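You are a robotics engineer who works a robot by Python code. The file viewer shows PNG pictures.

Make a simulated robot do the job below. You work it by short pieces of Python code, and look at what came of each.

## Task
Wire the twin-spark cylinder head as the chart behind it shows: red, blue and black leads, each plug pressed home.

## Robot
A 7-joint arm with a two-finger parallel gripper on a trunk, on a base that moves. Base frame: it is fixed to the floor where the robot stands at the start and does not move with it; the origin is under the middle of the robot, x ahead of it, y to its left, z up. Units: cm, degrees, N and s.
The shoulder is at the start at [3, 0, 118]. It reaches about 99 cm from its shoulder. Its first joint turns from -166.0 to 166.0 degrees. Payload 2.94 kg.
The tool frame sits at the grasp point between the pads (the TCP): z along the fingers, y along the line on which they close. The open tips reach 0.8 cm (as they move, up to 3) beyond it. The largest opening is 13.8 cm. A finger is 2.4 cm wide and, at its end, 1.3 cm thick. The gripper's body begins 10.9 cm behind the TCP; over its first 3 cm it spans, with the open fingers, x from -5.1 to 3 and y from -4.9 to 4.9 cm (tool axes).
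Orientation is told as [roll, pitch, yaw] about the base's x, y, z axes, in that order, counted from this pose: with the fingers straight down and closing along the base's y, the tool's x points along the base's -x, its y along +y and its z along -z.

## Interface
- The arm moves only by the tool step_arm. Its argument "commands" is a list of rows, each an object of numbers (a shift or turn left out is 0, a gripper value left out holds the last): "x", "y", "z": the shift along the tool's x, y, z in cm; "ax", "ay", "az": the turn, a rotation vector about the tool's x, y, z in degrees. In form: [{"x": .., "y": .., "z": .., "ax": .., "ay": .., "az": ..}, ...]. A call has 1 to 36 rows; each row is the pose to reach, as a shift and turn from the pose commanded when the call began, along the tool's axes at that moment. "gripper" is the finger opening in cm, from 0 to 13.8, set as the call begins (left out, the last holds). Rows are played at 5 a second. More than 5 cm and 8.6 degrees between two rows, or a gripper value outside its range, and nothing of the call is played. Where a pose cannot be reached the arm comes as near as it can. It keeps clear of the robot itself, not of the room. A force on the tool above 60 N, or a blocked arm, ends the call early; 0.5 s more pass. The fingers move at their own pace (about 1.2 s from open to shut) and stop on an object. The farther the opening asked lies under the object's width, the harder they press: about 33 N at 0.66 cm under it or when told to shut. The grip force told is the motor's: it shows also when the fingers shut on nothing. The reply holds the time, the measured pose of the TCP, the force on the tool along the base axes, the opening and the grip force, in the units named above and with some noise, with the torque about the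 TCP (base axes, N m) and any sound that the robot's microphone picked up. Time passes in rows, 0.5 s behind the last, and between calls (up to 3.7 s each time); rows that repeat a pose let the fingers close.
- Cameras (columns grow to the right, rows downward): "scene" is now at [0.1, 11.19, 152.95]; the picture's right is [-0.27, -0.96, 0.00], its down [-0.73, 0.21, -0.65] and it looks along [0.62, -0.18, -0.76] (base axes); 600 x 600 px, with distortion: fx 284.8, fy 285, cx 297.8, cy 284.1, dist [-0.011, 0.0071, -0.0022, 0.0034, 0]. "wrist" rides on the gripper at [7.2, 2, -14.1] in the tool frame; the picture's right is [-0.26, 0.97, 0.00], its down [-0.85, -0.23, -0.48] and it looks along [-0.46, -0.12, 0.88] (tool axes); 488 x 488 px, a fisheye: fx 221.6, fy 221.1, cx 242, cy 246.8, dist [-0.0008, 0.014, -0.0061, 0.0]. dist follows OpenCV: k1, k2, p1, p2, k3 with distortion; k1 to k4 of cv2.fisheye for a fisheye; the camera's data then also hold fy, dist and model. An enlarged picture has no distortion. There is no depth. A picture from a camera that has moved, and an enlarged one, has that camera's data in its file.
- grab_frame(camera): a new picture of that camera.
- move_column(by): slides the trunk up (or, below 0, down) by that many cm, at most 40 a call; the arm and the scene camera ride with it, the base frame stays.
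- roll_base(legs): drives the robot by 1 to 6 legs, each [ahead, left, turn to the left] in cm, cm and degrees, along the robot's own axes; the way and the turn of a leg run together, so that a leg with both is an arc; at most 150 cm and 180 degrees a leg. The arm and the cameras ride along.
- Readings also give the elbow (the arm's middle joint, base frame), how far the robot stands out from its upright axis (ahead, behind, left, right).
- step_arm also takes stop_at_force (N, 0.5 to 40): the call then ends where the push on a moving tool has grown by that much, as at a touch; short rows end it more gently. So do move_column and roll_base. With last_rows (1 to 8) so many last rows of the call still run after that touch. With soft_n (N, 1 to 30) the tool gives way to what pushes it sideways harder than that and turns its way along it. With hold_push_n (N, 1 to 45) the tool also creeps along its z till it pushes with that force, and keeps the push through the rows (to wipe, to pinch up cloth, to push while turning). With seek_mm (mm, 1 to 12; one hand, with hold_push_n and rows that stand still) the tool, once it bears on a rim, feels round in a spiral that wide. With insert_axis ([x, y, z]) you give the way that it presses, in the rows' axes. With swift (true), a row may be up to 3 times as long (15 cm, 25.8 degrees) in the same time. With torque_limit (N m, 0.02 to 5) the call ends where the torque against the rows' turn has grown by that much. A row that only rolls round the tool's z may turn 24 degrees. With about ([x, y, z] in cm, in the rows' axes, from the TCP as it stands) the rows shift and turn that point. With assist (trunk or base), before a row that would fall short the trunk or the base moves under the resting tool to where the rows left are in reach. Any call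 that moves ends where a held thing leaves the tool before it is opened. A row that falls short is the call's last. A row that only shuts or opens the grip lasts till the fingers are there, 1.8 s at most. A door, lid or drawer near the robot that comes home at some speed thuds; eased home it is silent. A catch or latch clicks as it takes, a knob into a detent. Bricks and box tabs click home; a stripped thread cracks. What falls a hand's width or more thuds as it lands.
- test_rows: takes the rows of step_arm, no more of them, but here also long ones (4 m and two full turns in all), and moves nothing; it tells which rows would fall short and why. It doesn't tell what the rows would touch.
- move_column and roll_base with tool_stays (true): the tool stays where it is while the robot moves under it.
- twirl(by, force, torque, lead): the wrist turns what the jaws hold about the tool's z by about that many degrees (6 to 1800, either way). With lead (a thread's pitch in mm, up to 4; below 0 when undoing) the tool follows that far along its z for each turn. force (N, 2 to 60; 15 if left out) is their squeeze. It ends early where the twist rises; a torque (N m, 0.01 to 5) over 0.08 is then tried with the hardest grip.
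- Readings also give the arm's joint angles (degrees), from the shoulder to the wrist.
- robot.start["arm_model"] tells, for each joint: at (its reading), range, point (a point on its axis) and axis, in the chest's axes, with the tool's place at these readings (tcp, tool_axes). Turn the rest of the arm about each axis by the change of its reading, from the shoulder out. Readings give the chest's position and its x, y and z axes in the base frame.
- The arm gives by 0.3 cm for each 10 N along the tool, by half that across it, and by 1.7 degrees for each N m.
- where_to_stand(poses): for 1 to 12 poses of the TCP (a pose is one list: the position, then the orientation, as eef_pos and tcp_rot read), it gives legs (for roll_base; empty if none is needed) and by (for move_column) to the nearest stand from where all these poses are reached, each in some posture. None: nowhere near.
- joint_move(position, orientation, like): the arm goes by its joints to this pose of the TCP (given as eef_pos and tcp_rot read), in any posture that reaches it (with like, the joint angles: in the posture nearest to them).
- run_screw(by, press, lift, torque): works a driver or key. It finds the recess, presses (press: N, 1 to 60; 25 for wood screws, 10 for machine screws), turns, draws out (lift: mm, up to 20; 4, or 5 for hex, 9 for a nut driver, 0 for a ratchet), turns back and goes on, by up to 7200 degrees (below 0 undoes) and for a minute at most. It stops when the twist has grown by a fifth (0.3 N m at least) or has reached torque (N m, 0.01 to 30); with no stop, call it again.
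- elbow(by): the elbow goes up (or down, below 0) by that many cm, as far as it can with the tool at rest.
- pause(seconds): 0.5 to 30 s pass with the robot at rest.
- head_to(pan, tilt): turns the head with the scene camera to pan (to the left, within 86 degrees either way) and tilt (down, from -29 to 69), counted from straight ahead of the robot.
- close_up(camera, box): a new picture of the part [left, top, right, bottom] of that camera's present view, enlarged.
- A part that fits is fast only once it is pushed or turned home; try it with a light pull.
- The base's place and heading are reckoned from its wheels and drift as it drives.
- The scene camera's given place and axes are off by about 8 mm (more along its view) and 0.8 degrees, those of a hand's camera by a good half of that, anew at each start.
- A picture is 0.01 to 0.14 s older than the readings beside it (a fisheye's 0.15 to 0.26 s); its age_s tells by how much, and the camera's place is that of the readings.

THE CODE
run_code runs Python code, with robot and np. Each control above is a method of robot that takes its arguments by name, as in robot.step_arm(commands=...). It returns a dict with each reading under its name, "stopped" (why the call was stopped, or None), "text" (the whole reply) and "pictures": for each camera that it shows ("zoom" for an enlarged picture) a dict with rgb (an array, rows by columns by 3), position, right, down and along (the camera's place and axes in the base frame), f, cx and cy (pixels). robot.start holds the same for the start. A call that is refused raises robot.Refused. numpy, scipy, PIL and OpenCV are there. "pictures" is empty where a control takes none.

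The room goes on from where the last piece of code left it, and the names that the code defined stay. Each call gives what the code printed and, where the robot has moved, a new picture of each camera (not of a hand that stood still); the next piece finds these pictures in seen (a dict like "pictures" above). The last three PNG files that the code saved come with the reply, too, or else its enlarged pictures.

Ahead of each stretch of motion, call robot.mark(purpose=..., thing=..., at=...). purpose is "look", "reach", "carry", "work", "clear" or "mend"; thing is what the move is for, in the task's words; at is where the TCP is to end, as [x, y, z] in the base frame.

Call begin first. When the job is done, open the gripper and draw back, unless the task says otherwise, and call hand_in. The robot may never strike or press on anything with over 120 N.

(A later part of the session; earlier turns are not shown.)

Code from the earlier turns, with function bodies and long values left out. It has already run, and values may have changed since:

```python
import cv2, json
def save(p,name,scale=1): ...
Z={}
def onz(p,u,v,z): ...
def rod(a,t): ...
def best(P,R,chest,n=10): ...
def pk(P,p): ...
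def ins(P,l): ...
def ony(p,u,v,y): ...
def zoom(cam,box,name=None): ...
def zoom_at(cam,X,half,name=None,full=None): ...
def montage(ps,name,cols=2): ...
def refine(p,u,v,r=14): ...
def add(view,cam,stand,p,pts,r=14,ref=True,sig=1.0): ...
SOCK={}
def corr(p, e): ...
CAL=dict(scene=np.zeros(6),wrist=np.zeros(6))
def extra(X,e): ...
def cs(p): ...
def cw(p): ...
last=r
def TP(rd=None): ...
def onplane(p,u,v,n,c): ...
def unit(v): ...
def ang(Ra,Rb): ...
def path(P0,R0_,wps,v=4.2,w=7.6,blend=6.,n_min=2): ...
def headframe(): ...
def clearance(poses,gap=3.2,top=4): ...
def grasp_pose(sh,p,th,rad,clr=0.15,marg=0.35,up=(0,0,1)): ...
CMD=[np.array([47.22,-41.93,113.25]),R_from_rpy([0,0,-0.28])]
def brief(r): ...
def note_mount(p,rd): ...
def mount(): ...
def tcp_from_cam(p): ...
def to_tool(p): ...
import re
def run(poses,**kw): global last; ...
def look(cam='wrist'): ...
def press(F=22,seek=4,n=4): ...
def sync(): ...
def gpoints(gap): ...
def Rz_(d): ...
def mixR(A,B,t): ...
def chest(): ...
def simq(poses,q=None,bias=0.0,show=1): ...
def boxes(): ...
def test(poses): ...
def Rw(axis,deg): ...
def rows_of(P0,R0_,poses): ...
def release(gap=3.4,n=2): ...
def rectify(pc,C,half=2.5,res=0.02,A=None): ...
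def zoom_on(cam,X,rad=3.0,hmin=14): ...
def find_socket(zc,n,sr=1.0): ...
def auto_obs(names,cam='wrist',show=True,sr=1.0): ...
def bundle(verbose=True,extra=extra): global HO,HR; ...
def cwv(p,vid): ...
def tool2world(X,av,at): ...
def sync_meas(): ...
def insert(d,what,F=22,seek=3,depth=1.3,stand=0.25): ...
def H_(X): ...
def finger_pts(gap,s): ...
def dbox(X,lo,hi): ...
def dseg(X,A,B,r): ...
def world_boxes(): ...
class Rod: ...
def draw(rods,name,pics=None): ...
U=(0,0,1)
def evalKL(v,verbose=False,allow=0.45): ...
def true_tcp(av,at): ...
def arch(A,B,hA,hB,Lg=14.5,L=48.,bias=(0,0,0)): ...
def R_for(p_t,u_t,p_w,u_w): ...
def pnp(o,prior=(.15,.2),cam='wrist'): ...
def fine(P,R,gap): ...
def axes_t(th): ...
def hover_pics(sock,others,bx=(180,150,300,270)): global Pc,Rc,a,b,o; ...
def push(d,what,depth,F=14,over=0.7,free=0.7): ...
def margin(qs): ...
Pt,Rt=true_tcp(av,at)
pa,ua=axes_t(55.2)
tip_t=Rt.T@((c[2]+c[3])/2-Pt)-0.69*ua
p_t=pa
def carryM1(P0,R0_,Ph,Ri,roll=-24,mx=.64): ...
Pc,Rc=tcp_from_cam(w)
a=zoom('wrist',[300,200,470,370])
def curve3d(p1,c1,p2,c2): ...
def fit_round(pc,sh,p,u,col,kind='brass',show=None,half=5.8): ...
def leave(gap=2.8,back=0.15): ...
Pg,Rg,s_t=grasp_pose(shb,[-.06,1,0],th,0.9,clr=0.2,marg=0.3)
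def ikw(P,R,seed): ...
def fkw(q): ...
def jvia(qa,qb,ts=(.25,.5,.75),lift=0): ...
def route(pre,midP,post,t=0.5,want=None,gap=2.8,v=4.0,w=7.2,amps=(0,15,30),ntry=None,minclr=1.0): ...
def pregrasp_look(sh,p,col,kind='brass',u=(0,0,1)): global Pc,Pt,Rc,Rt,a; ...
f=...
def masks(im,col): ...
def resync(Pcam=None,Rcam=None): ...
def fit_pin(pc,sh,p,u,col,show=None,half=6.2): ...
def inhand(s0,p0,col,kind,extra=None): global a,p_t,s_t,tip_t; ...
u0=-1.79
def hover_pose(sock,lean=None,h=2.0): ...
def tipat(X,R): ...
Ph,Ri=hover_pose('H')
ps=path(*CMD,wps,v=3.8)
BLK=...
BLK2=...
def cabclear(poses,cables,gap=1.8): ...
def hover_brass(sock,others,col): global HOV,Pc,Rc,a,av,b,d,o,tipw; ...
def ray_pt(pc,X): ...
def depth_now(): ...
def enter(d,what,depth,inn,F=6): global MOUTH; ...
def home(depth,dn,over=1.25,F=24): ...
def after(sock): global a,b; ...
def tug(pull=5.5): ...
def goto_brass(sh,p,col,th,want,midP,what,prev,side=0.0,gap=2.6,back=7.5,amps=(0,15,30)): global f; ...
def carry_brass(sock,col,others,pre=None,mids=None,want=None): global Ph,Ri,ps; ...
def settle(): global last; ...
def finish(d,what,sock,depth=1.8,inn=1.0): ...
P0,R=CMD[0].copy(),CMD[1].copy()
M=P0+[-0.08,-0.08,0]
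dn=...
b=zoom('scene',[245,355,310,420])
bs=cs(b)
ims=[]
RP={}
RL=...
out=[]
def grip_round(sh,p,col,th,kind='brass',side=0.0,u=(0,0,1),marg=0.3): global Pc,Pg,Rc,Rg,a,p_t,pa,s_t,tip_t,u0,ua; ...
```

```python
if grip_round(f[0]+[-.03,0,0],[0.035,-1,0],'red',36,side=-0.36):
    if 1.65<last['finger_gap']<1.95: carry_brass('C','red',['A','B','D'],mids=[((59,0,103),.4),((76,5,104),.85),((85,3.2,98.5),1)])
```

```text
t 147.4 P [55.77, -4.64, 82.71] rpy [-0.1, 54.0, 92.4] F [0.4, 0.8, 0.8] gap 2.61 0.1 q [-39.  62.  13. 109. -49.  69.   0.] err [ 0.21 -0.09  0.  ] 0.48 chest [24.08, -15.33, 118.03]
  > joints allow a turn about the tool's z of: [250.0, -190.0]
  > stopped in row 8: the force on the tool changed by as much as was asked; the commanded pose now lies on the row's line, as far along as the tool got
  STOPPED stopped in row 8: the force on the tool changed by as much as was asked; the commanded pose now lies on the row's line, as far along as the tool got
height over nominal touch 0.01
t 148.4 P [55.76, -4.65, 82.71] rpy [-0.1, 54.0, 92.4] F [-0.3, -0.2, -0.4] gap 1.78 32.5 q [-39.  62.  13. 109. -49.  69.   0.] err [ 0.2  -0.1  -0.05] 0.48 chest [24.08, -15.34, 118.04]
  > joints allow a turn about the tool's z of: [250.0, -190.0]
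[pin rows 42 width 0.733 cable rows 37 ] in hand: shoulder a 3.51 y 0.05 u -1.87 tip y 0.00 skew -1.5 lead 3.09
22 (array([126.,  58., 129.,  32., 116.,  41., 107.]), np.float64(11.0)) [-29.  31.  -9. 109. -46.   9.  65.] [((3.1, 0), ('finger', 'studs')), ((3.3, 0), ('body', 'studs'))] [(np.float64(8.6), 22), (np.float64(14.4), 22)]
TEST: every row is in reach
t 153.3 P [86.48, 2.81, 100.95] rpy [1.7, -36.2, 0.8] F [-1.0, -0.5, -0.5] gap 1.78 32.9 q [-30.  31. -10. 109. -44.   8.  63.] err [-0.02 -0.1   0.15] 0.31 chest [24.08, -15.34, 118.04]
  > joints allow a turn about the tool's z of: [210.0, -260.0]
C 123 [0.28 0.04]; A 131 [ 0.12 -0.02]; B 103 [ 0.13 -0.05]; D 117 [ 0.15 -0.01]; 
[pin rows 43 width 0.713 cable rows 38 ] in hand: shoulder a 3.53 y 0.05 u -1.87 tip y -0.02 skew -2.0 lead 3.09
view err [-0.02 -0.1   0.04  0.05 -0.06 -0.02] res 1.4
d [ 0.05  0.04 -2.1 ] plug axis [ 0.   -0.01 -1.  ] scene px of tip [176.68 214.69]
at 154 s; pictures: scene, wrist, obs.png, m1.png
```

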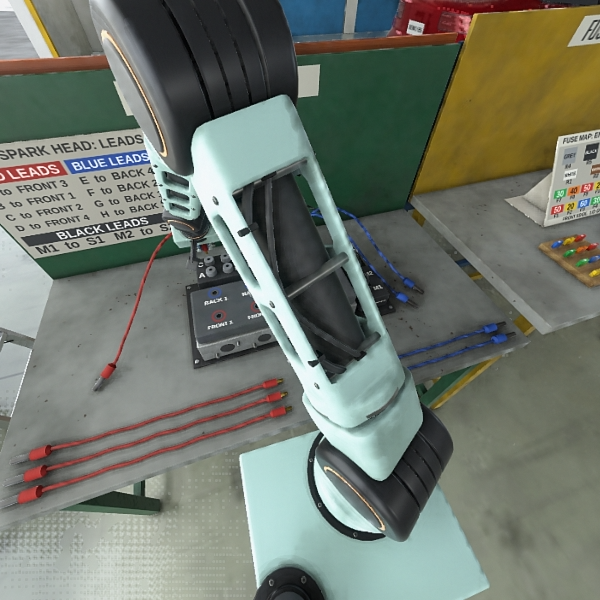

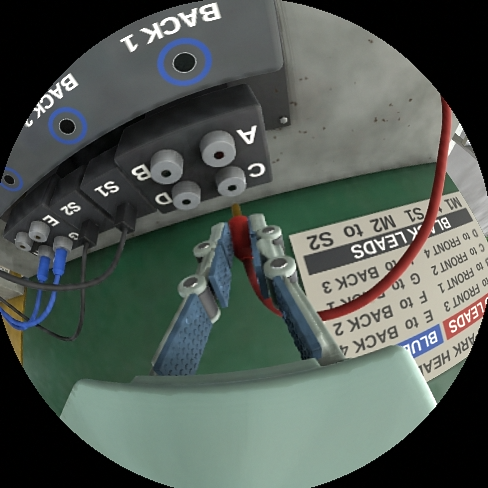

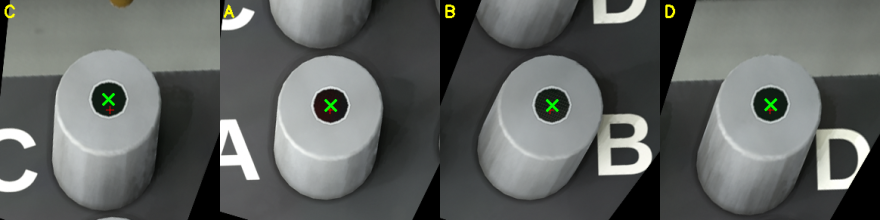

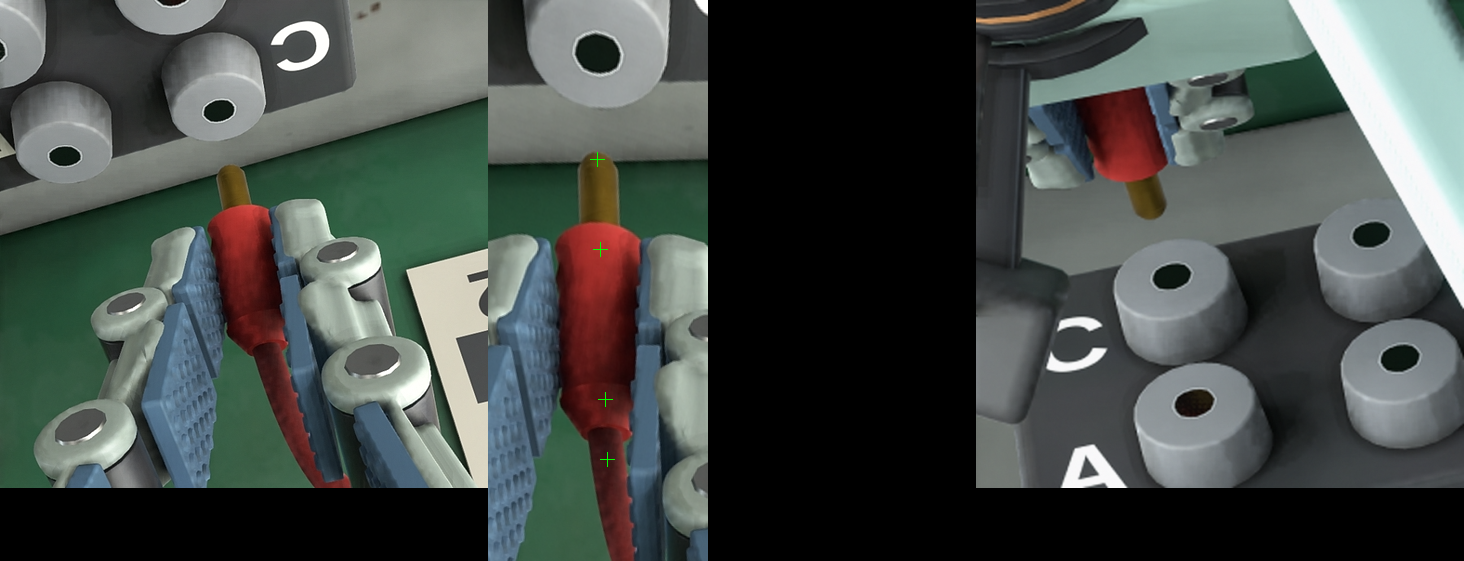

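```python
def finish(d,what,sock,depth=1.8,inn=1.0):
    dn=enter(np.array(d,float),what,depth,inn,F=9);sn=False
    if dn>0.4:
        sn,dn=home(depth,dn)
        if sn:tug(4.5)
    after(sock);return sn
sn=finish([0.07,0.03,-2.1],'red lead plug into C','C')
```

```text
t 155.8 P [86.62, 2.88, 98.09] rpy [1.8, -36.7, 0.8] F [1.5, 0.0, 5.3] gap 1.78 32.8 q [-36.  35. -18. 110. -44.   2.  66.] err [ 0.05 -0.06  0.39] 0.75 chest [24.05, -15.34, 118.04]
  > joints allow a turn about the tool's z of: [220.0, -270.0]
in by 0.81
t 157.4 P [86.46, 2.99, 96.87] rpy [1.9, -37.1, 0.7] F [-2.1, -1.9, 20.1] gap 1.78 33.0 q [-39.  38. -22. 110. -43.  -0.  67.] err [-0.11  0.05  1.13] 1.13 chest [23.82, -15.2, 118.07]
  > joints allow a turn about the tool's z of: [240.0, -320.0]
  > heard: snap
in by 2.04 of 1.8
t 158.3 P [86.66, 2.98, 96.97] rpy [1.7, -36.4, 0.8] F [1.3, 0.6, -0.6] gap 1.78 33.1 q [-37.  37. -19. 109. -43.   1.  66.] err [ 0.09  0.04 -0.07] 0.47 chest [24.29, -15.28, 118.06]
  > mean force: [0.67, -0.36, -0.25]
  > joints allow a turn about the tool's z of: [230.0, -280.0]
rose 0.1
at 158 s; pictures: scene, wrist, m1.png
```

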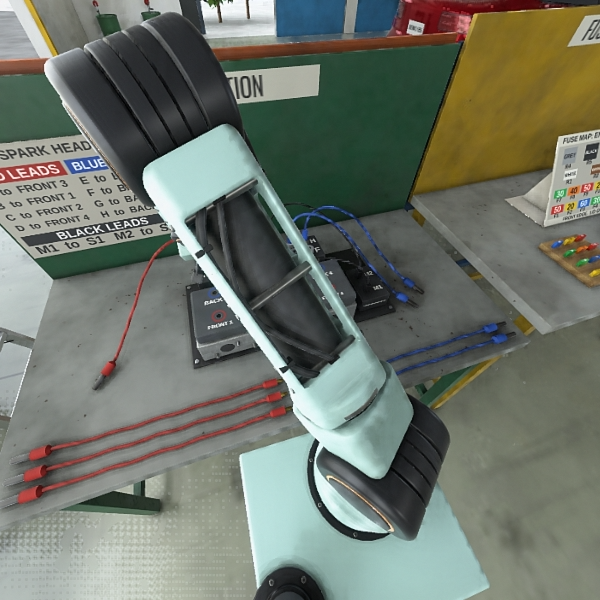

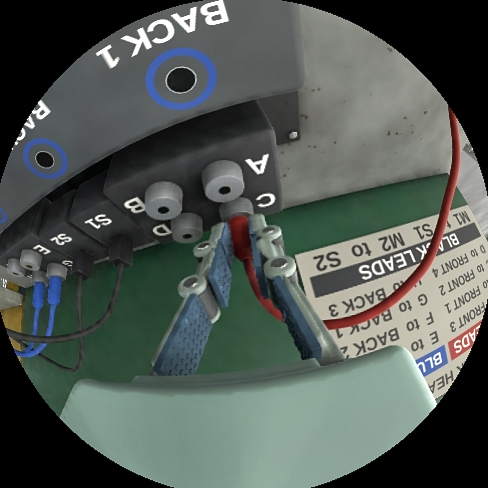

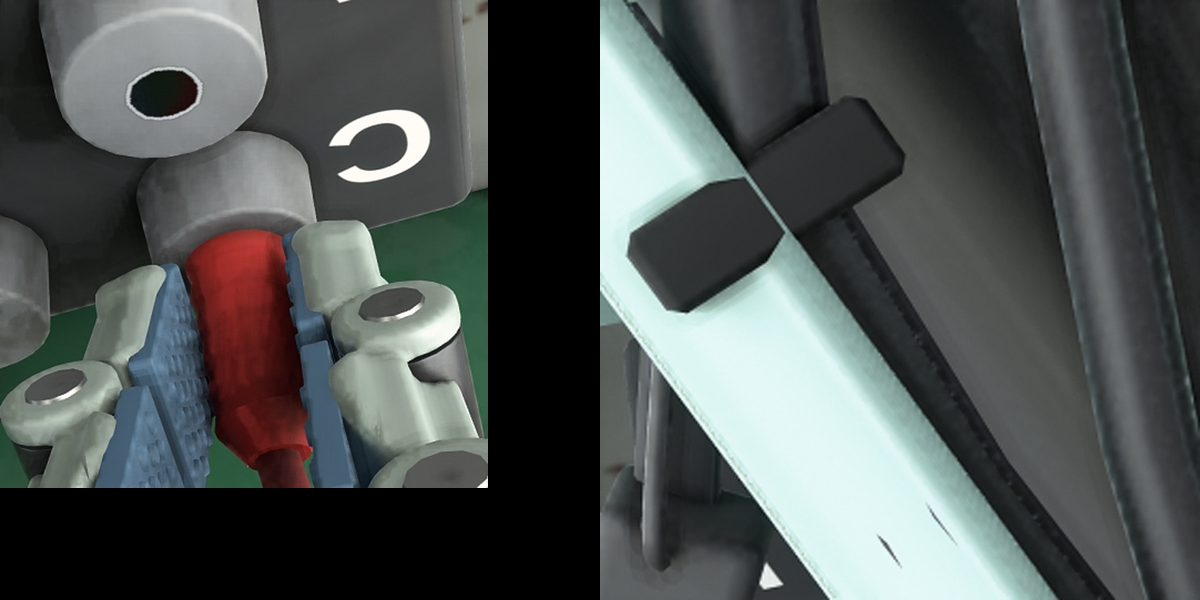

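```python
def meanF(r):
    m=re.search(r'mean force: (\[.*?\])',r['text']);return np.array(json.loads(m.group(1))) if m else np.array(r['wrist_force'])
def tug(pull=6.0):
    Fz=last['wrist_force'][2];P0=CMD[0].copy();P1=P0+[0,0,(Fz+pull)/19.];z0=last['eef_pos'][2]
    r=run([(P0+(P1-P0)*.6,CMD[1])]+[(P1,CMD[1])]*3)
    if meanF(r)[2]>-1.5:r=run([(CMD[0]+[0,0,.2],CMD[1])]*3)
    print('pull',meanF(r)[2],'rose',round(r['eef_pos'][2]-z0,2));return meanF(r)[2]<-1.2
r=run([(CMD[0]+[0,0,.2],CMD[1])]*3)
if meanF(r)[2]<-1.5:
    ok=goto_brass(RP['r2'][0],RP['r2'][1],'red',36,[-50,62,0,112,-40,62,-10],[63,0,105],'red lead, brass plug','red lead plug in C',side=-0.08)
```

```text
t 159.0 P [86.67, 2.98, 96.98] rpy [1.5, -36.1, 0.9] F [2.0, -0.1, -6.5] gap 1.78 32.8 q [-37.  37. -19. 109. -43.   2.  66.] err [ 0.1   0.04 -0.26] 0.36 chest [24.08, -15.14, 117.98]
  > mean force: [2.89, -0.64, -5.98]
  > joints allow a turn about the tool's z of: [230.0, -270.0]
route 541 lean [-21. -21.   0.] rows 25 margins (array([108.,  62., 129.,  25., 114.,  46., 106.]), np.float64(7.0)) end [-47.  56.   6. 115. -40.  64.  -2.] [((2.5, 23), ('finger', 'table')), ((4.3, 0), ('finger', 'towL')), ((4.5, 23), ('body', 'studs'))]
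black arches [(np.float64(9.6), 0), (np.float64(15.3), 0)]
TEST: every row is in reach
t 160.4 P [86.48, 2.75, 97.18] rpy [1.6, -36.2, 0.8] F [0.0, 0.3, -0.5] gap 2.51 0.0 q [-37.  36. -19. 109. -43.   2.  66.] err [-0.14 -0.25  0.36] 0.11 chest [24.06, -15.3, 118.2]
  > joints allow a turn about the tool's z of: [230.0, -270.0]
t 166.0 P [52.12, -4.88, 85.21] rpy [0.1, 54.0, 91.4] F [0.2, -0.3, 0.7] gap 2.54 0.1 q [-48.  56.   6. 115. -40.  64.  -3.] err [-0.25 -0.29  0.01] 0.27 chest [24.07, -15.3, 118.2]
  > joints allow a turn about the tool's z of: [240.0, -190.0]
[rows 117 61 44 body 1.75 pin 0.735 ] (array([52.24, -8.07, 80.9 ]), array([ 0.01, -1.  ,  0.  ]), array([52.26, -9.87, 80.9 ])) tcp err [-0.11 -0.21  0.03] [-0.25 -0.29  0.01]
at 166 s; pictures: scene, wrist, m1.png
```

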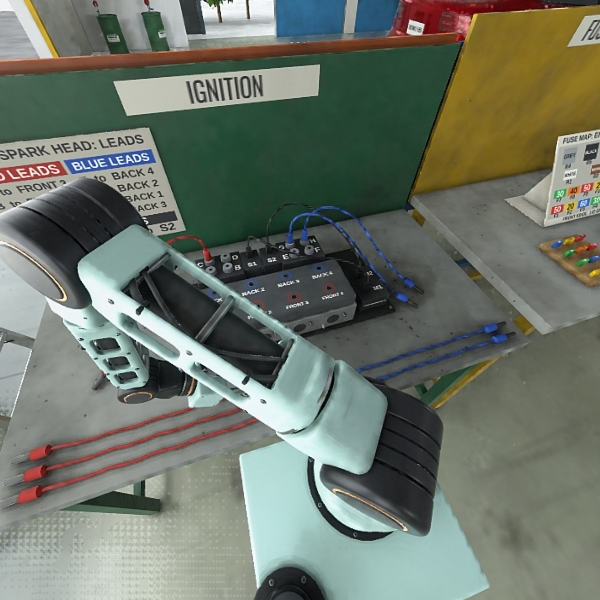

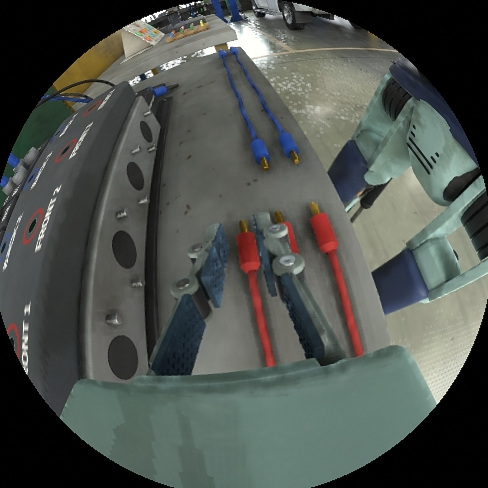

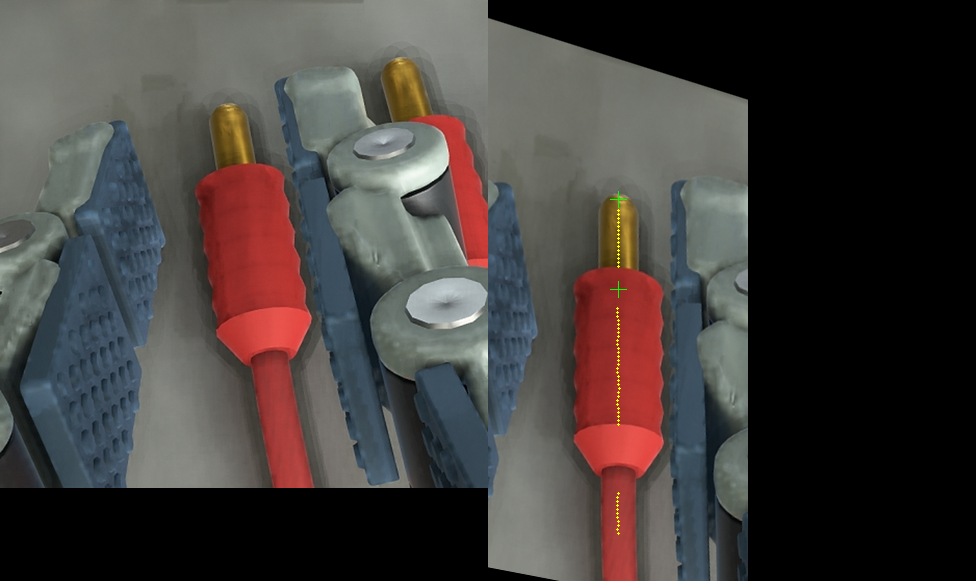

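```python
if grip_round(f[0],f[1],'red',36,side=-0.05):
    if 1.65<last['finger_gap']<1.95: carry_brass('D','red',['A','B'],mids=[((58,-4,103),.4),((76,-1,104),.85),((85,-1.7,98.5),1)])
```

```text
t 168.3 P [52.36, -4.65, 82.82] rpy [0.1, 54.0, 91.0] F [0.5, 0.2, 1.4] gap 2.54 0.0 q [-48.  60.   5. 112. -40.  63.  -2.] err [-0.01 -0.18  0.  ] 0.26 chest [24.07, -15.29, 118.19]
  > joints allow a turn about the tool's z of: [240.0, -190.0]
  > stopped in row 9: the force on the tool changed by as much as was asked; the commanded pose now lies on the row's line, as far along as the tool got
  STOPPED stopped in row 9: the force on the tool changed by as much as was asked; the commanded pose now lies on the row's line, as far along as the tool got
height over nominal touch 0.12
t 169.3 P [52.38, -4.6, 82.75] rpy [0.1, 54.0, 91.0] F [0.3, -0.7, -0.8] gap 1.76 32.8 q [-48.  60.   5. 112. -40.  63.  -2.] err [ 0.01 -0.13 -0.12] 0.26 chest [24.07, -15.29, 118.2]
  > joints allow a turn about the tool's z of: [240.0, -190.0]
[pin rows 42 width 0.733 cable rows 37 ] in hand: shoulder a 3.55 y 0.08 u -1.87 tip y 0.08 skew -0.1 lead 3.09
22 (array([116.,  60., 131.,  28., 125.,  46., 129.]), np.float64(9.0)) [-29.  30. -14. 111. -27.   5.  43.] [((4.3, 20), ('finger', 'towL')), ((4.6, 0), ('finger', 'table'))] [(np.float64(3.9), 22), (np.float64(9.7), 22)]
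TEST: every row is in reach
t 171.1 P [54.29, -3.34, 96.95] rpy [-11.2, 43.1, 73.2] F [-0.1, -0.6, 0.6] gap 0.02 26.4 q [-43.  34.   6. 120. -33.  68.  -4.] err [0. 0. 0.] 0.0 chest [24.17, -15.28, 118.02]
  > joints allow a turn about the tool's z of: [250.0, -200.0]
  > stopped in row 7: the held thing left the tool; the commanded pose is now the measured one
  STOPPED stopped in row 7: the held thing left the tool; the commanded pose is now the measured one
at 171 s; pictures: scene, wrist, m1.png
```

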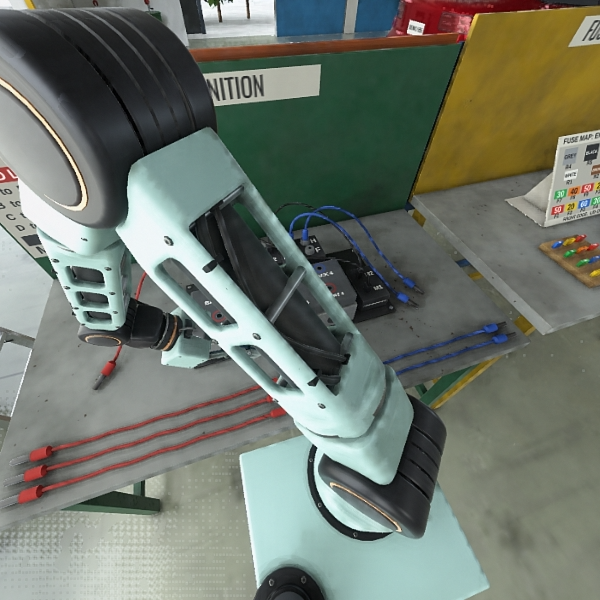

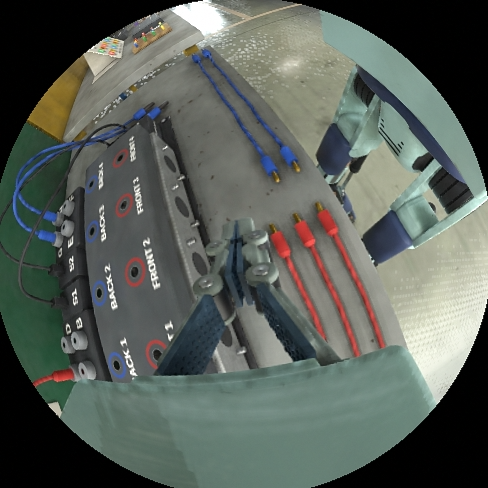

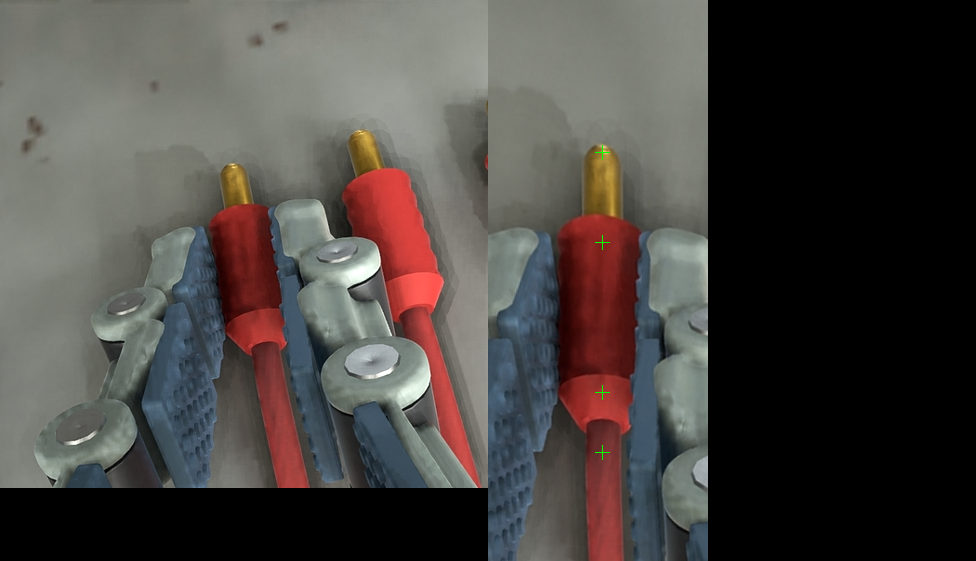

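```python
Z['slip']=a
w=look();o=auto_obs(['F2','F3','F4','B2','B3','B1'],show=False,sr=1.4);e=pnp(o,(.5,1.5))
a=zoom('wrist',[255,190,355,290]);av=corr(a,CAL['wrist']+e);ims=[]
print(onz(av,100,180,80.9),onz(av,130,260,80.9))
for n,s in dict(r2=(52.3,-8),r3=(48.6,-8.0)).items():
    try: RP[n+'_']=fit_round(av,[*s,80.9],[0,-1,0],[0,0,1],'red',show=ims);print(n,RP[n+'_'][:2])
    except Exception as ex:print(n,ex)
montage([a]+ims,'m1',3)
```

```text
F2 99 [ 0.16 -0.36]; F3 90 [ 0.16 -0.44]; F4 88 [ 0.18 -0.49]; B2 85 [ 0.28 -0.35]; B3 85 [ 0.26 -0.43]; B1 99 [ 0.26 -0.24]; 
view err [0.09 0.38 0.06 0.2  0.11 0.05] res 0.3
[51.61 -9.41 80.9 ] [51.79 -6.45 80.9 ]
[rows 117 66 44 body 1.74 pin 0.779 ] r2 (array([52.5 , -8.15, 80.9 ]), array([ 0.04, -1.  ,  0.  ]))
[rows 117 67 44 body 1.73 pin 0.758 ] r3 (array([48.7 , -8.09, 80.9 ]), array([ 0.03, -1.  ,  0.  ]))
at 171 s; pictures: m1.png
```

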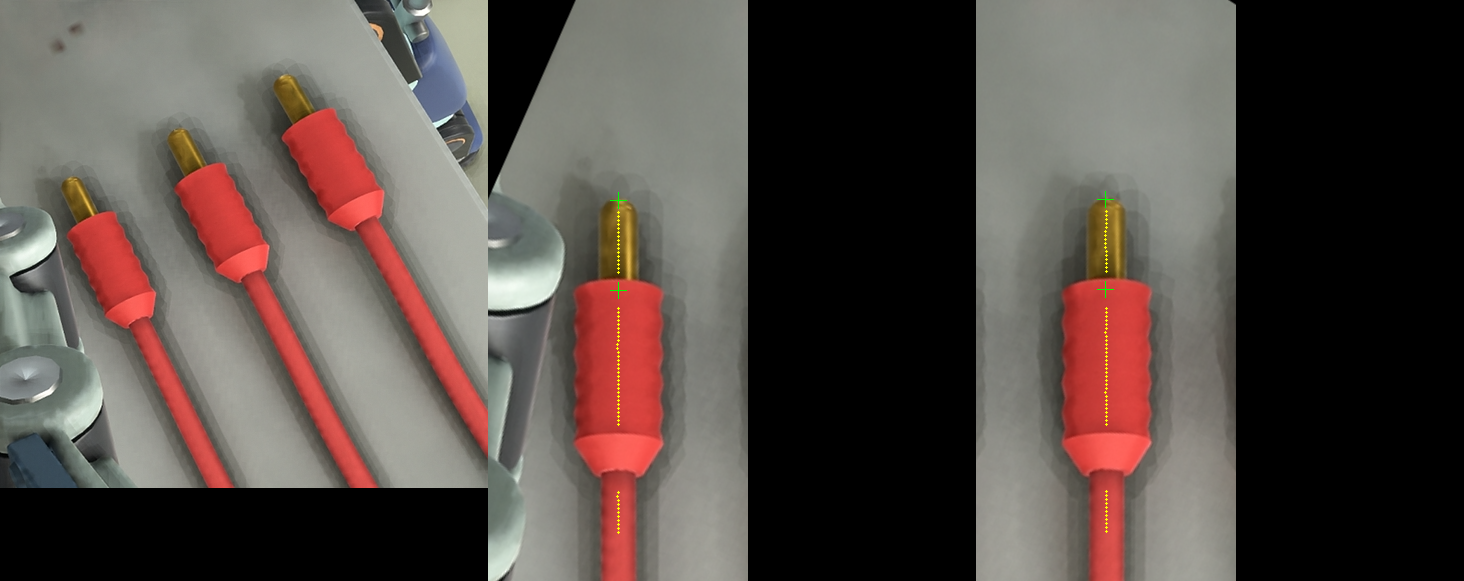

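```python
sh,p=RP['r2_'][:2];Pg,Rg,_=grasp_pose(sh,p,36,0.9,clr=0.2,marg=0.2)
CMD[:]=TP();robot.mark(purpose='mend',thing='red lead, brass plug',at=[float(x) for x in Pg])
r=run(path(*CMD,[(Pg+[0,0,6],Rg),(Pg+[0,0,2.3],Rg)],v=3),gripper=2.6)
f=pregrasp_look(sh,p,'red')
if grip_round(f[0],f[1],'red',36,side=-0.05,marg=0.12):
    r=run([(CMD[0]+[0,0,z],Rg) for z in(.2,.5,1,1.7,2.5)])
    look();a2=zoom('wrist',[178,160,302,300]);montage([Z['slip'],a,a2],'m1',3)
```

```text
t 172.9 P [52.47, -4.94, 85.2] rpy [-0.2, 54.3, 92.2] F [-0.2, 0.4, -0.1] gap 2.58 0.0 q [-48.  56.   6. 115. -40.  64.  -2.] err [ 0.11 -0.08 -0.  ] 0.32 chest [24.12, -15.25, 118.06]
  > joints allow a turn about the tool's z of: [240.0, -190.0]
[rows 117 62 44 body 1.75 pin 0.735 ] (array([52.45, -8.32, 80.9 ]), array([ 0.04, -1.  ,  0.  ]), array([ 52.52, -10.12,  80.9 ])) tcp err [ 0.04 -0.07  0.1 ] [ 0.11 -0.08 -0.  ]
t 175.0 P [52.51, -5.13, 82.63] rpy [-0.3, 54.1, 92.2] F [0.5, 0.5, 0.8] gap 2.58 0.1 q [-49.  60.   5. 113. -41.  62.  -1.] err [ 0.19 -0.09  0.  ] 0.2 chest [24.12, -15.24, 118.05]
  > joints allow a turn about the tool's z of: [240.0, -190.0]
  > stopped in row 8: the force on the tool changed by as much as was asked; the commanded pose now lies on the row's line, as far along as the tool got
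  STOPPED stopped in row 8: the force on the tool changed by as much as was asked; the commanded pose now lies on the row's line, as far along as the tool got
height over nominal touch -0.07
t 176.0 P [52.35, -5.28, 82.68] rpy [-0.3, 54.1, 92.2] F [0.1, -0.2, -0.1] gap 1.8 32.7 q [-49.  60.   5. 113. -41.  62.  -1.] err [ 0.03 -0.24  0.  ] 0.2 chest [24.12, -15.24, 118.06]
  > joints allow a turn about the tool's z of: [240.0, -190.0]
[pin rows 42 width 0.733 cable rows 37 ] in hand: shoulder a 3.12 y 0.09 u -1.87 tip y 0.11 skew 0.5 lead 3.09
t 177.5 P [52.31, -5.16, 85.14] rpy [-0.2, 54.1, 92.2] F [-0.2, 0.6, -0.4] gap 1.8 32.5 q [-48.  56.   5. 116. -40.  63.  -2.] err [-0.01 -0.12 -0.04] 0.17 chest [24.13, -15.23, 118.06]
  > joints allow a turn about the tool's z of: [240.0, -190.0]
at 177 s; pictures: scene, wrist, m1.png
```

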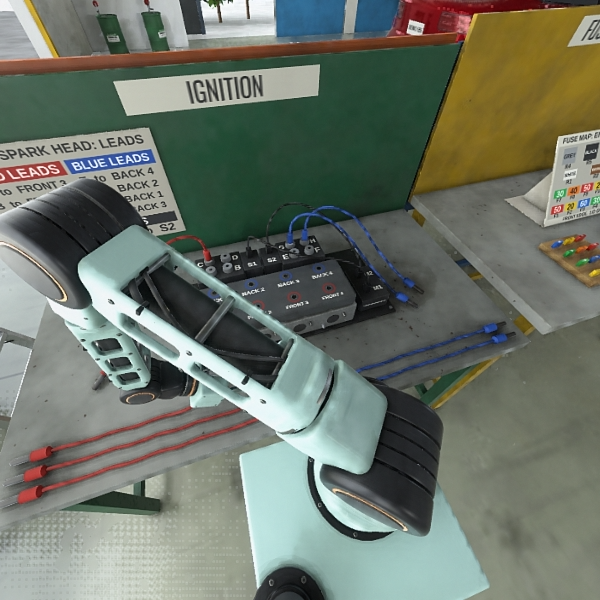

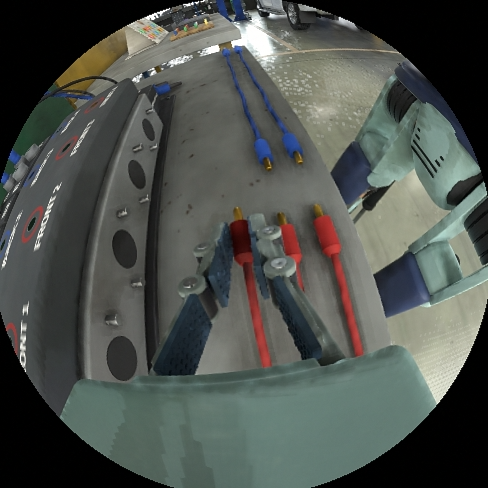

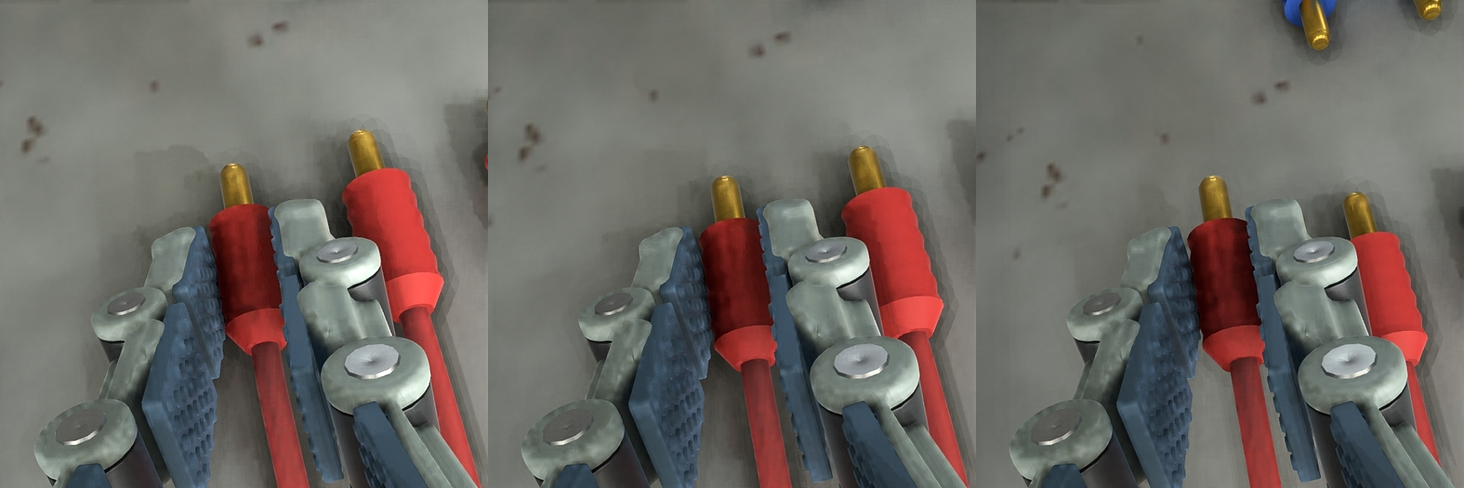

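```python
def carry_brass(sock,col,others,mids=None,lift=9,v=3.6):
    global Ph,Ri,ps
    Ph,Ri=hover_pose(sock);P0=CMD[0].copy();x,y=SOCK[sock][:2];tp=P0+Rg@tip_t
    mids=mids or [((60,(tp[1]+y)/2,103),.4),((75,y,105),.85),((x-3.7,y,98.5),1)]
    soft=[(P0+[0,0,z],Rg) for z in(.25,.7,1.5)] if P0[2]<84 else [];Ps=soft[-1][0] if soft else P0
    wps=[(np.r_[P0[:2],82.7+lift],Rg)]+[tipat(X,mixR(Rg,Ri,t)) for X,t in mids]+[(Ph,Ri)]
    ps=soft+path(Ps,Rg,wps,v=v);qs=simq(ps,show=0);print(len(ps),margin(qs),qs[-1].round(),clearance(ps[4:],1.8,2),cabclear(ps+[(Ph-[0,0,3.8],Ri)],[BLK,BLK2]))
    if margin(qs)[0].min()<4 or not test(ps):return False
    robot.mark(purpose='carry',thing='%s lead plug to %s'%(col,sock),at=[float(x) for x in Ph-[0,0,3.8]])
    r=run(ps)
    if r['stopped']:return False
    hover_brass(sock,others,col);return True
ok=carry_brass('D','red',['A','B'],mids=[((58,-4,103),.4),((76,-1,104),.85),((85,-1.7,98.5),1)])
```

```text
22 (array([116.,  64., 130.,  26., 124.,  47., 126.]), np.float64(8.0)) [-30.  31. -16. 111. -30.   5.  46.] [((3.8, 17), ('finger', 'towL')), ((5.3, 17), ('finger', 'coilL'))] [(np.float64(3.9), 22), (np.float64(9.7), 22)]
TEST: every row is in reach
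t 182.3 P [86.74, -1.56, 100.21] rpy [-1.0, -36.0, 2.5] F [0.0, -0.6, -0.7] gap 1.8 33.1 q [-30.  31. -16. 111. -29.   5.  45.] err [ 0.1   0.25 -0.19] 0.39 chest [24.13, -15.24, 118.06]
  > joints allow a turn about the tool's z of: [220.0, -260.0]
D 109 [-0.04 -0.01]; A 115 [-0.05 -0.01]; B 127 [-0.07 -0.03]; 
[pin rows 43 width 0.753 cable rows 36 ] in hand: shoulder a 3.20 y 0.10 u -1.87 tip y 0.05 skew -1.7 lead 3.09
view err [ 0.02  0.01  0.05 -0.01  0.    0.  ] res 0.4
d [ 0.01 -0.15 -1.68] plug axis [ 0.   -0.04 -1.  ] scene px of tip [173.91 228.42]
at 183 s; pictures: scene, wrist, obs.png, m1.png
```

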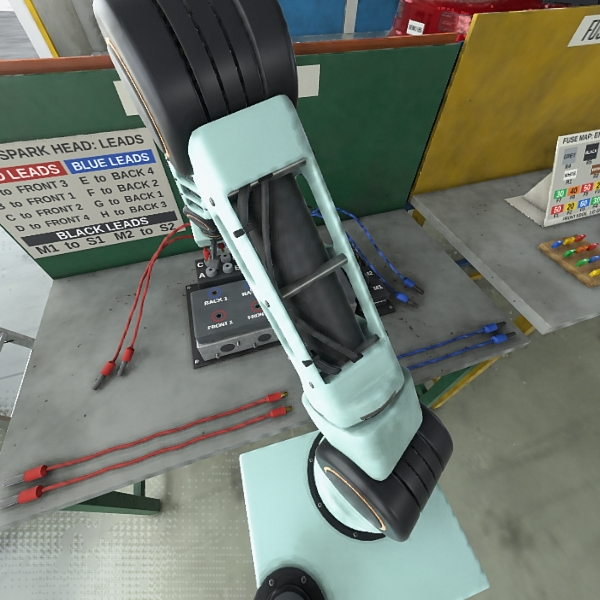

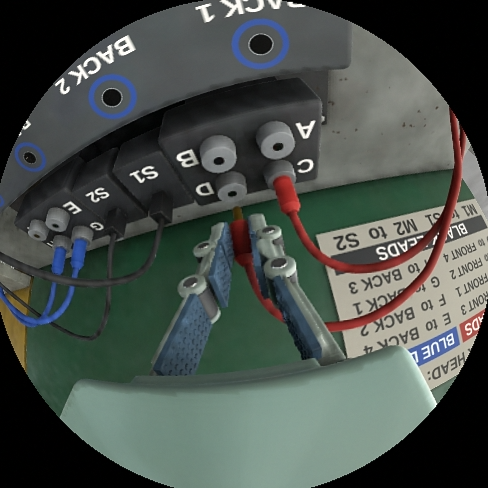

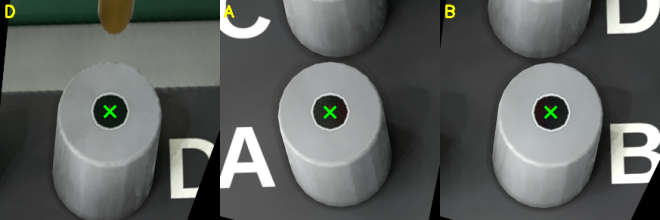

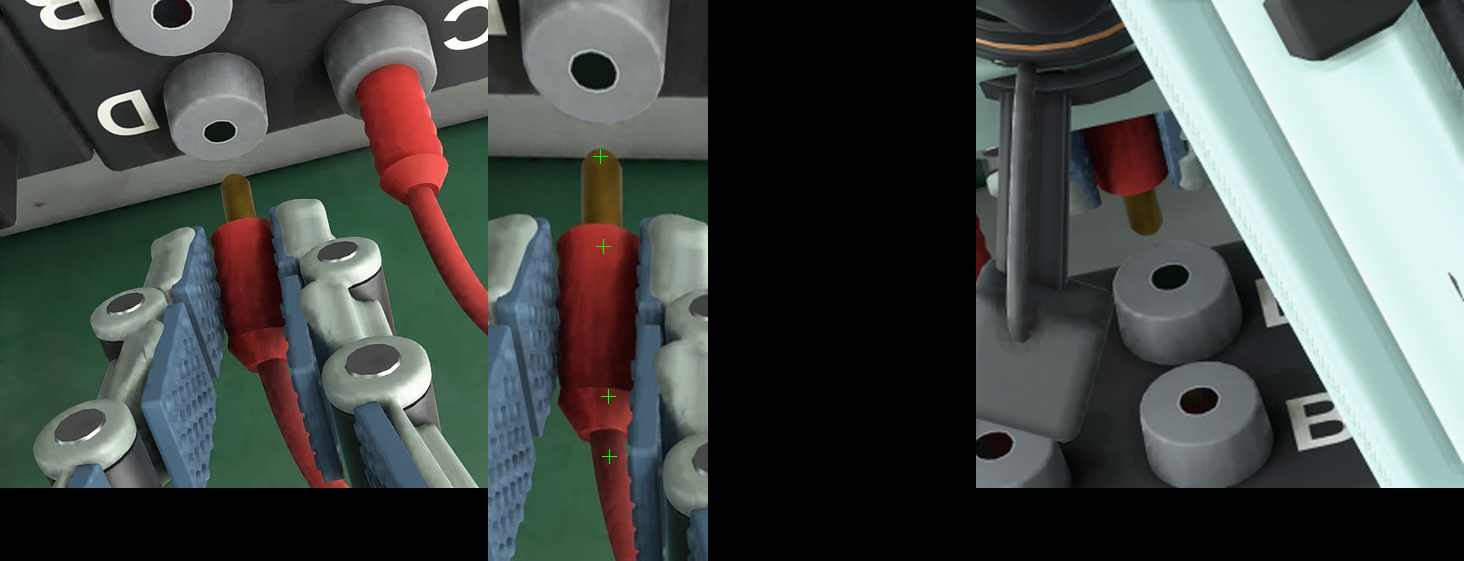

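```python
def finish(d,what,sock,depth=1.8,inn=1.0):
    dn=enter(np.array(d,float),what,depth,inn,F=9);sn=False
    if dn>0.4:
        sn,dn=home(depth,dn)
        if sn:sn=tug()
    look();look('scene');Z['done_'+sock]=zoom('wrist',[195,175,285,265]);Z['scn_'+sock]=zoom_at('scene',SOCK[sock]+[0,0,1.5],16);montage([Z['done_'+sock],Z['scn_'+sock]],'m0');return sn
sn=finish([0.02,-0.19,-1.68],'red lead plug into D','D')
if sn:
    bs=cs(zoom('scene',[245,355,310,420]));RP['r3']=fit_round(bs,RP['r3'][0],RP['r3'][1],[0,0,1],'red');print(RP['r3'])
    ok=goto_brass(RP['r3'][0],RP['r3'][1],'red',36,[-55,62,0,115,-35,62,-10],[61,-2,105],'red lead, brass plug','red lead plug in D',side=-0.08)
```

```text
t 185.0 P [86.94, -1.75, 97.87] rpy [-0.7, -36.4, 2.5] F [3.2, 1.3, 1.8] gap 1.8 33.2 q [-32.  35. -19. 112. -28.   0.  46.] err [0.28 0.25 0.15] 0.61 chest [24.13, -15.23, 118.06]
  > joints allow a turn about the tool's z of: [230.0, -270.0]
in by 0.65
t 186.8 P [86.93, -1.74, 96.4] rpy [-0.6, -37.2, 2.3] F [-0.5, -0.8, 18.2] gap 1.8 32.5 q [-35.  37. -22. 112. -27.  -3.  46.] err [0.27 0.26 0.98] 1.24 chest [23.95, -15.22, 118.05]
  > joints allow a turn about the tool's z of: [240.0, -320.0]
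  > heard: snap
in by 2.12 of 1.8
t 187.7 P [86.96, -1.74, 96.43] rpy [-0.6, -36.3, 2.5] F [3.0, 2.0, -2.7] gap 1.8 32.6 q [-33.  36. -20. 112. -28.  -2.  46.] err [ 0.3   0.26 -0.27] 0.6 chest [24.13, -15.21, 118.08]
  > mean force: [3.56, 1.46, -2.51]
  > joints allow a turn about the tool's z of: [310.0, -290.0]
pull -2.51 rose 0.03
[rows 117 66 44 body 1.72 pin 0.776 ] (array([48.69, -8.09, 80.9 ]), array([ 0.03, -1.  ,  0.  ]), array([48.74, -9.89, 80.9 ]))
route 501 lean [-15.   0.   0.] rows 24 margins (array([112.,  62., 126.,  23., 127.,  47., 126.]), np.float64(7.0)) end [-52.  56.   6. 118. -37.  62.   0.] [((2.5, 22), ('finger', 'table')), ((3.8, 0), ('finger', 'towL')), ((5.3, 0), ('finger', 'coilL'))]
black arches [(np.float64(5.2), 0), (np.float64(10.8), 0)]
TEST: every row is in reach
t 188.4 P [86.72, -1.98, 96.59] rpy [-1.0, -35.9, 2.5] F [0.0, -0.1, 0.9] gap 2.55 0.1 q [-33.  36. -19. 112. -28.  -1.  46.] err [-0.15 -0.21  0.21] 0.44 chest [24.09, -15.32, 117.98]
  > joints allow a turn about the tool's z of: [240.0, -290.0]
t 193.6 P [48.66, -4.84, 85.29] rpy [0.6, 54.3, 92.2] F [0.3, -0.9, 0.2] gap 2.55 0.1 q [-52.  56.   6. 118. -37.  62.  -0.] err [-0.01 -0.14  0.09] 0.48 chest [24.11, -15.32, 117.98]
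  > joints allow a turn about the tool's z of: [230.0, -200.0]
[rows 117 60 44 body 1.73 pin 0.736 ] (array([48.6 , -8.17, 80.9 ]), array([ 0.03, -1.  ,  0.  ]), array([48.66, -9.97, 80.9 ])) tcp err [-0.09 -0.22  0.15] [-0.01 -0.14  0.09]
at 194 s; pictures: scene, wrist, m0.png, m1.png
```

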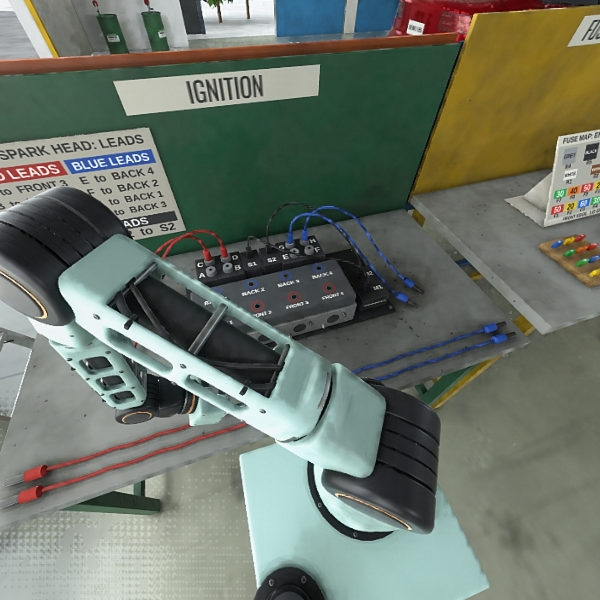

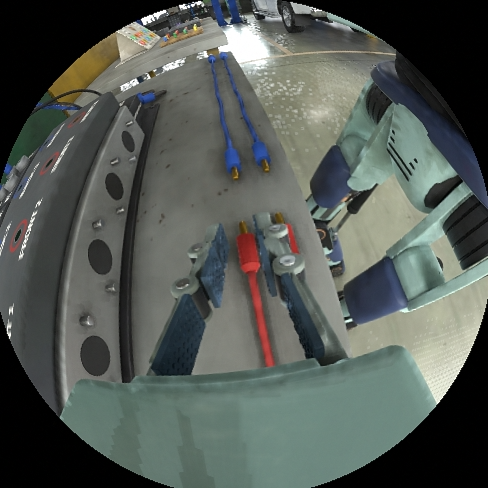

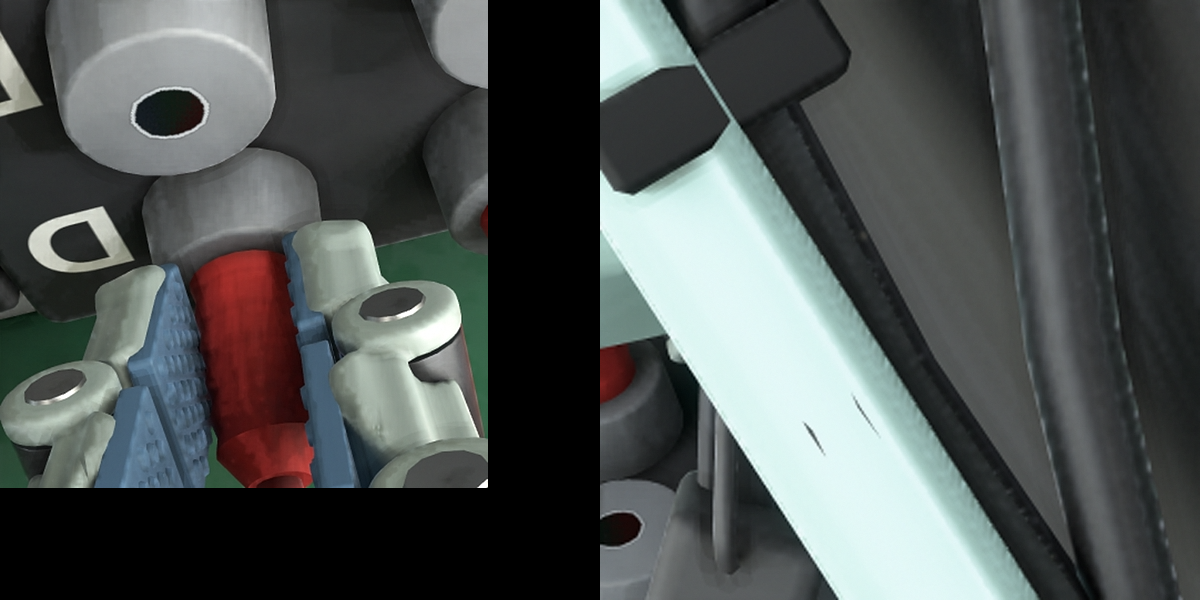

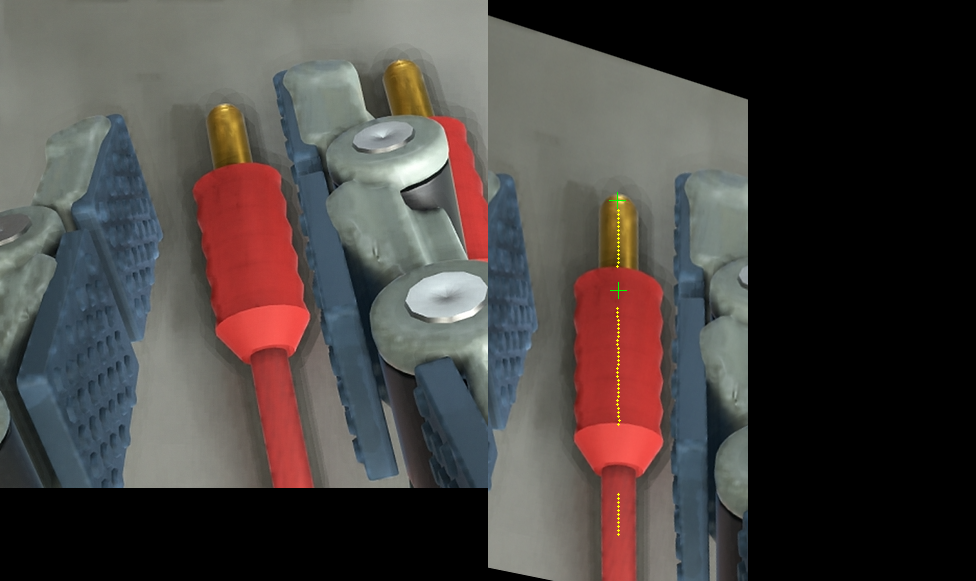

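```python
if grip_round(f[0],f[1],'red',36,side=-0.05,marg=0.15):
    if 1.65<last['finger_gap']<1.95: ok=carry_brass('A','red',['B','B1'],mids=[((55,-8,102),.4),((71,-1,102),.85),((80.5,3,97.5),1)])
```

```text
t 196.2 P [48.38, -4.79, 82.74] rpy [0.5, 54.1, 92.1] F [-0.3, 0.2, 1.0] gap 2.55 0.4 q [-53.  60.   5. 116. -38.  60.   1.] err [-0.26 -0.08  0.03] 0.31 chest [24.1, -15.32, 117.97]
  > joints allow a turn about the tool's z of: [230.0, -200.0]
  > stopped in row 10: the force on the tool changed by as much as was asked; the commanded pose now lies on the row's line, as far along as the tool got
  STOPPED stopped in row 10: the force on the tool changed by as much as was asked; the commanded pose now lies on the row's line, as far along as the tool got
height over nominal touch 0.04
t 197.3 P [48.37, -4.8, 82.75] rpy [0.5, 54.2, 92.1] F [-0.1, -0.3, -0.6] gap 1.77 33.2 q [-53.  60.   5. 116. -38.  60.   1.] err [-0.27 -0.09 -0.01] 0.36 chest [24.1, -15.33, 117.98]
  > joints allow a turn about the tool's z of: [230.0, -200.0]
[pin rows 42 width 0.733 cable rows 37 ] in hand: shoulder a 3.53 y 0.11 u -1.87 tip y 0.13 skew 0.7 lead 3.09
25 (array([111.,  59., 123.,  19., 113.,  49.,  98.]), np.float64(14.0)) [-43.  28. -21. 116. -50.   7.  73.] [((4.2, 20), ('finger', 'towL')), ((5.7, 20), ('finger', 'coilL'))] [(np.float64(9.7), 25), (np.float64(15.2), 25)]
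TEST: every row is in reach
t 202.8 P [82.01, 2.77, 100.57] rpy [-1.3, -35.8, 2.2] F [-0.6, -0.1, -0.8] gap 1.77 32.9 q [-44.  29. -22. 116. -49.   6.  72.] err [-0.09 -0.09 -0.25] 0.49 chest [24.09, -15.32, 117.98]
  > joints allow a turn about the tool's z of: [220.0, -270.0]
A 120 [0.09 0.09]; B 101 [0.06 0.06]; B1 87 [0.03 0.06]; 
[pin rows 41 width 0.872 cable rows 13 ] in hand: shoulder a 3.80 y -0.16 u -1.87 tip y -0.33 skew -5.2 lead 3.09
view err [-0.07 -0.03  0.03  0.02 -0.06 -0.01] res 0.4
d [ 0.06  0.58 -1.29] plug axis [-0.   -0.11 -0.99] scene px of tip [208.39 235.92]
at 203 s; pictures: scene, wrist, obs.png, m1.png
```

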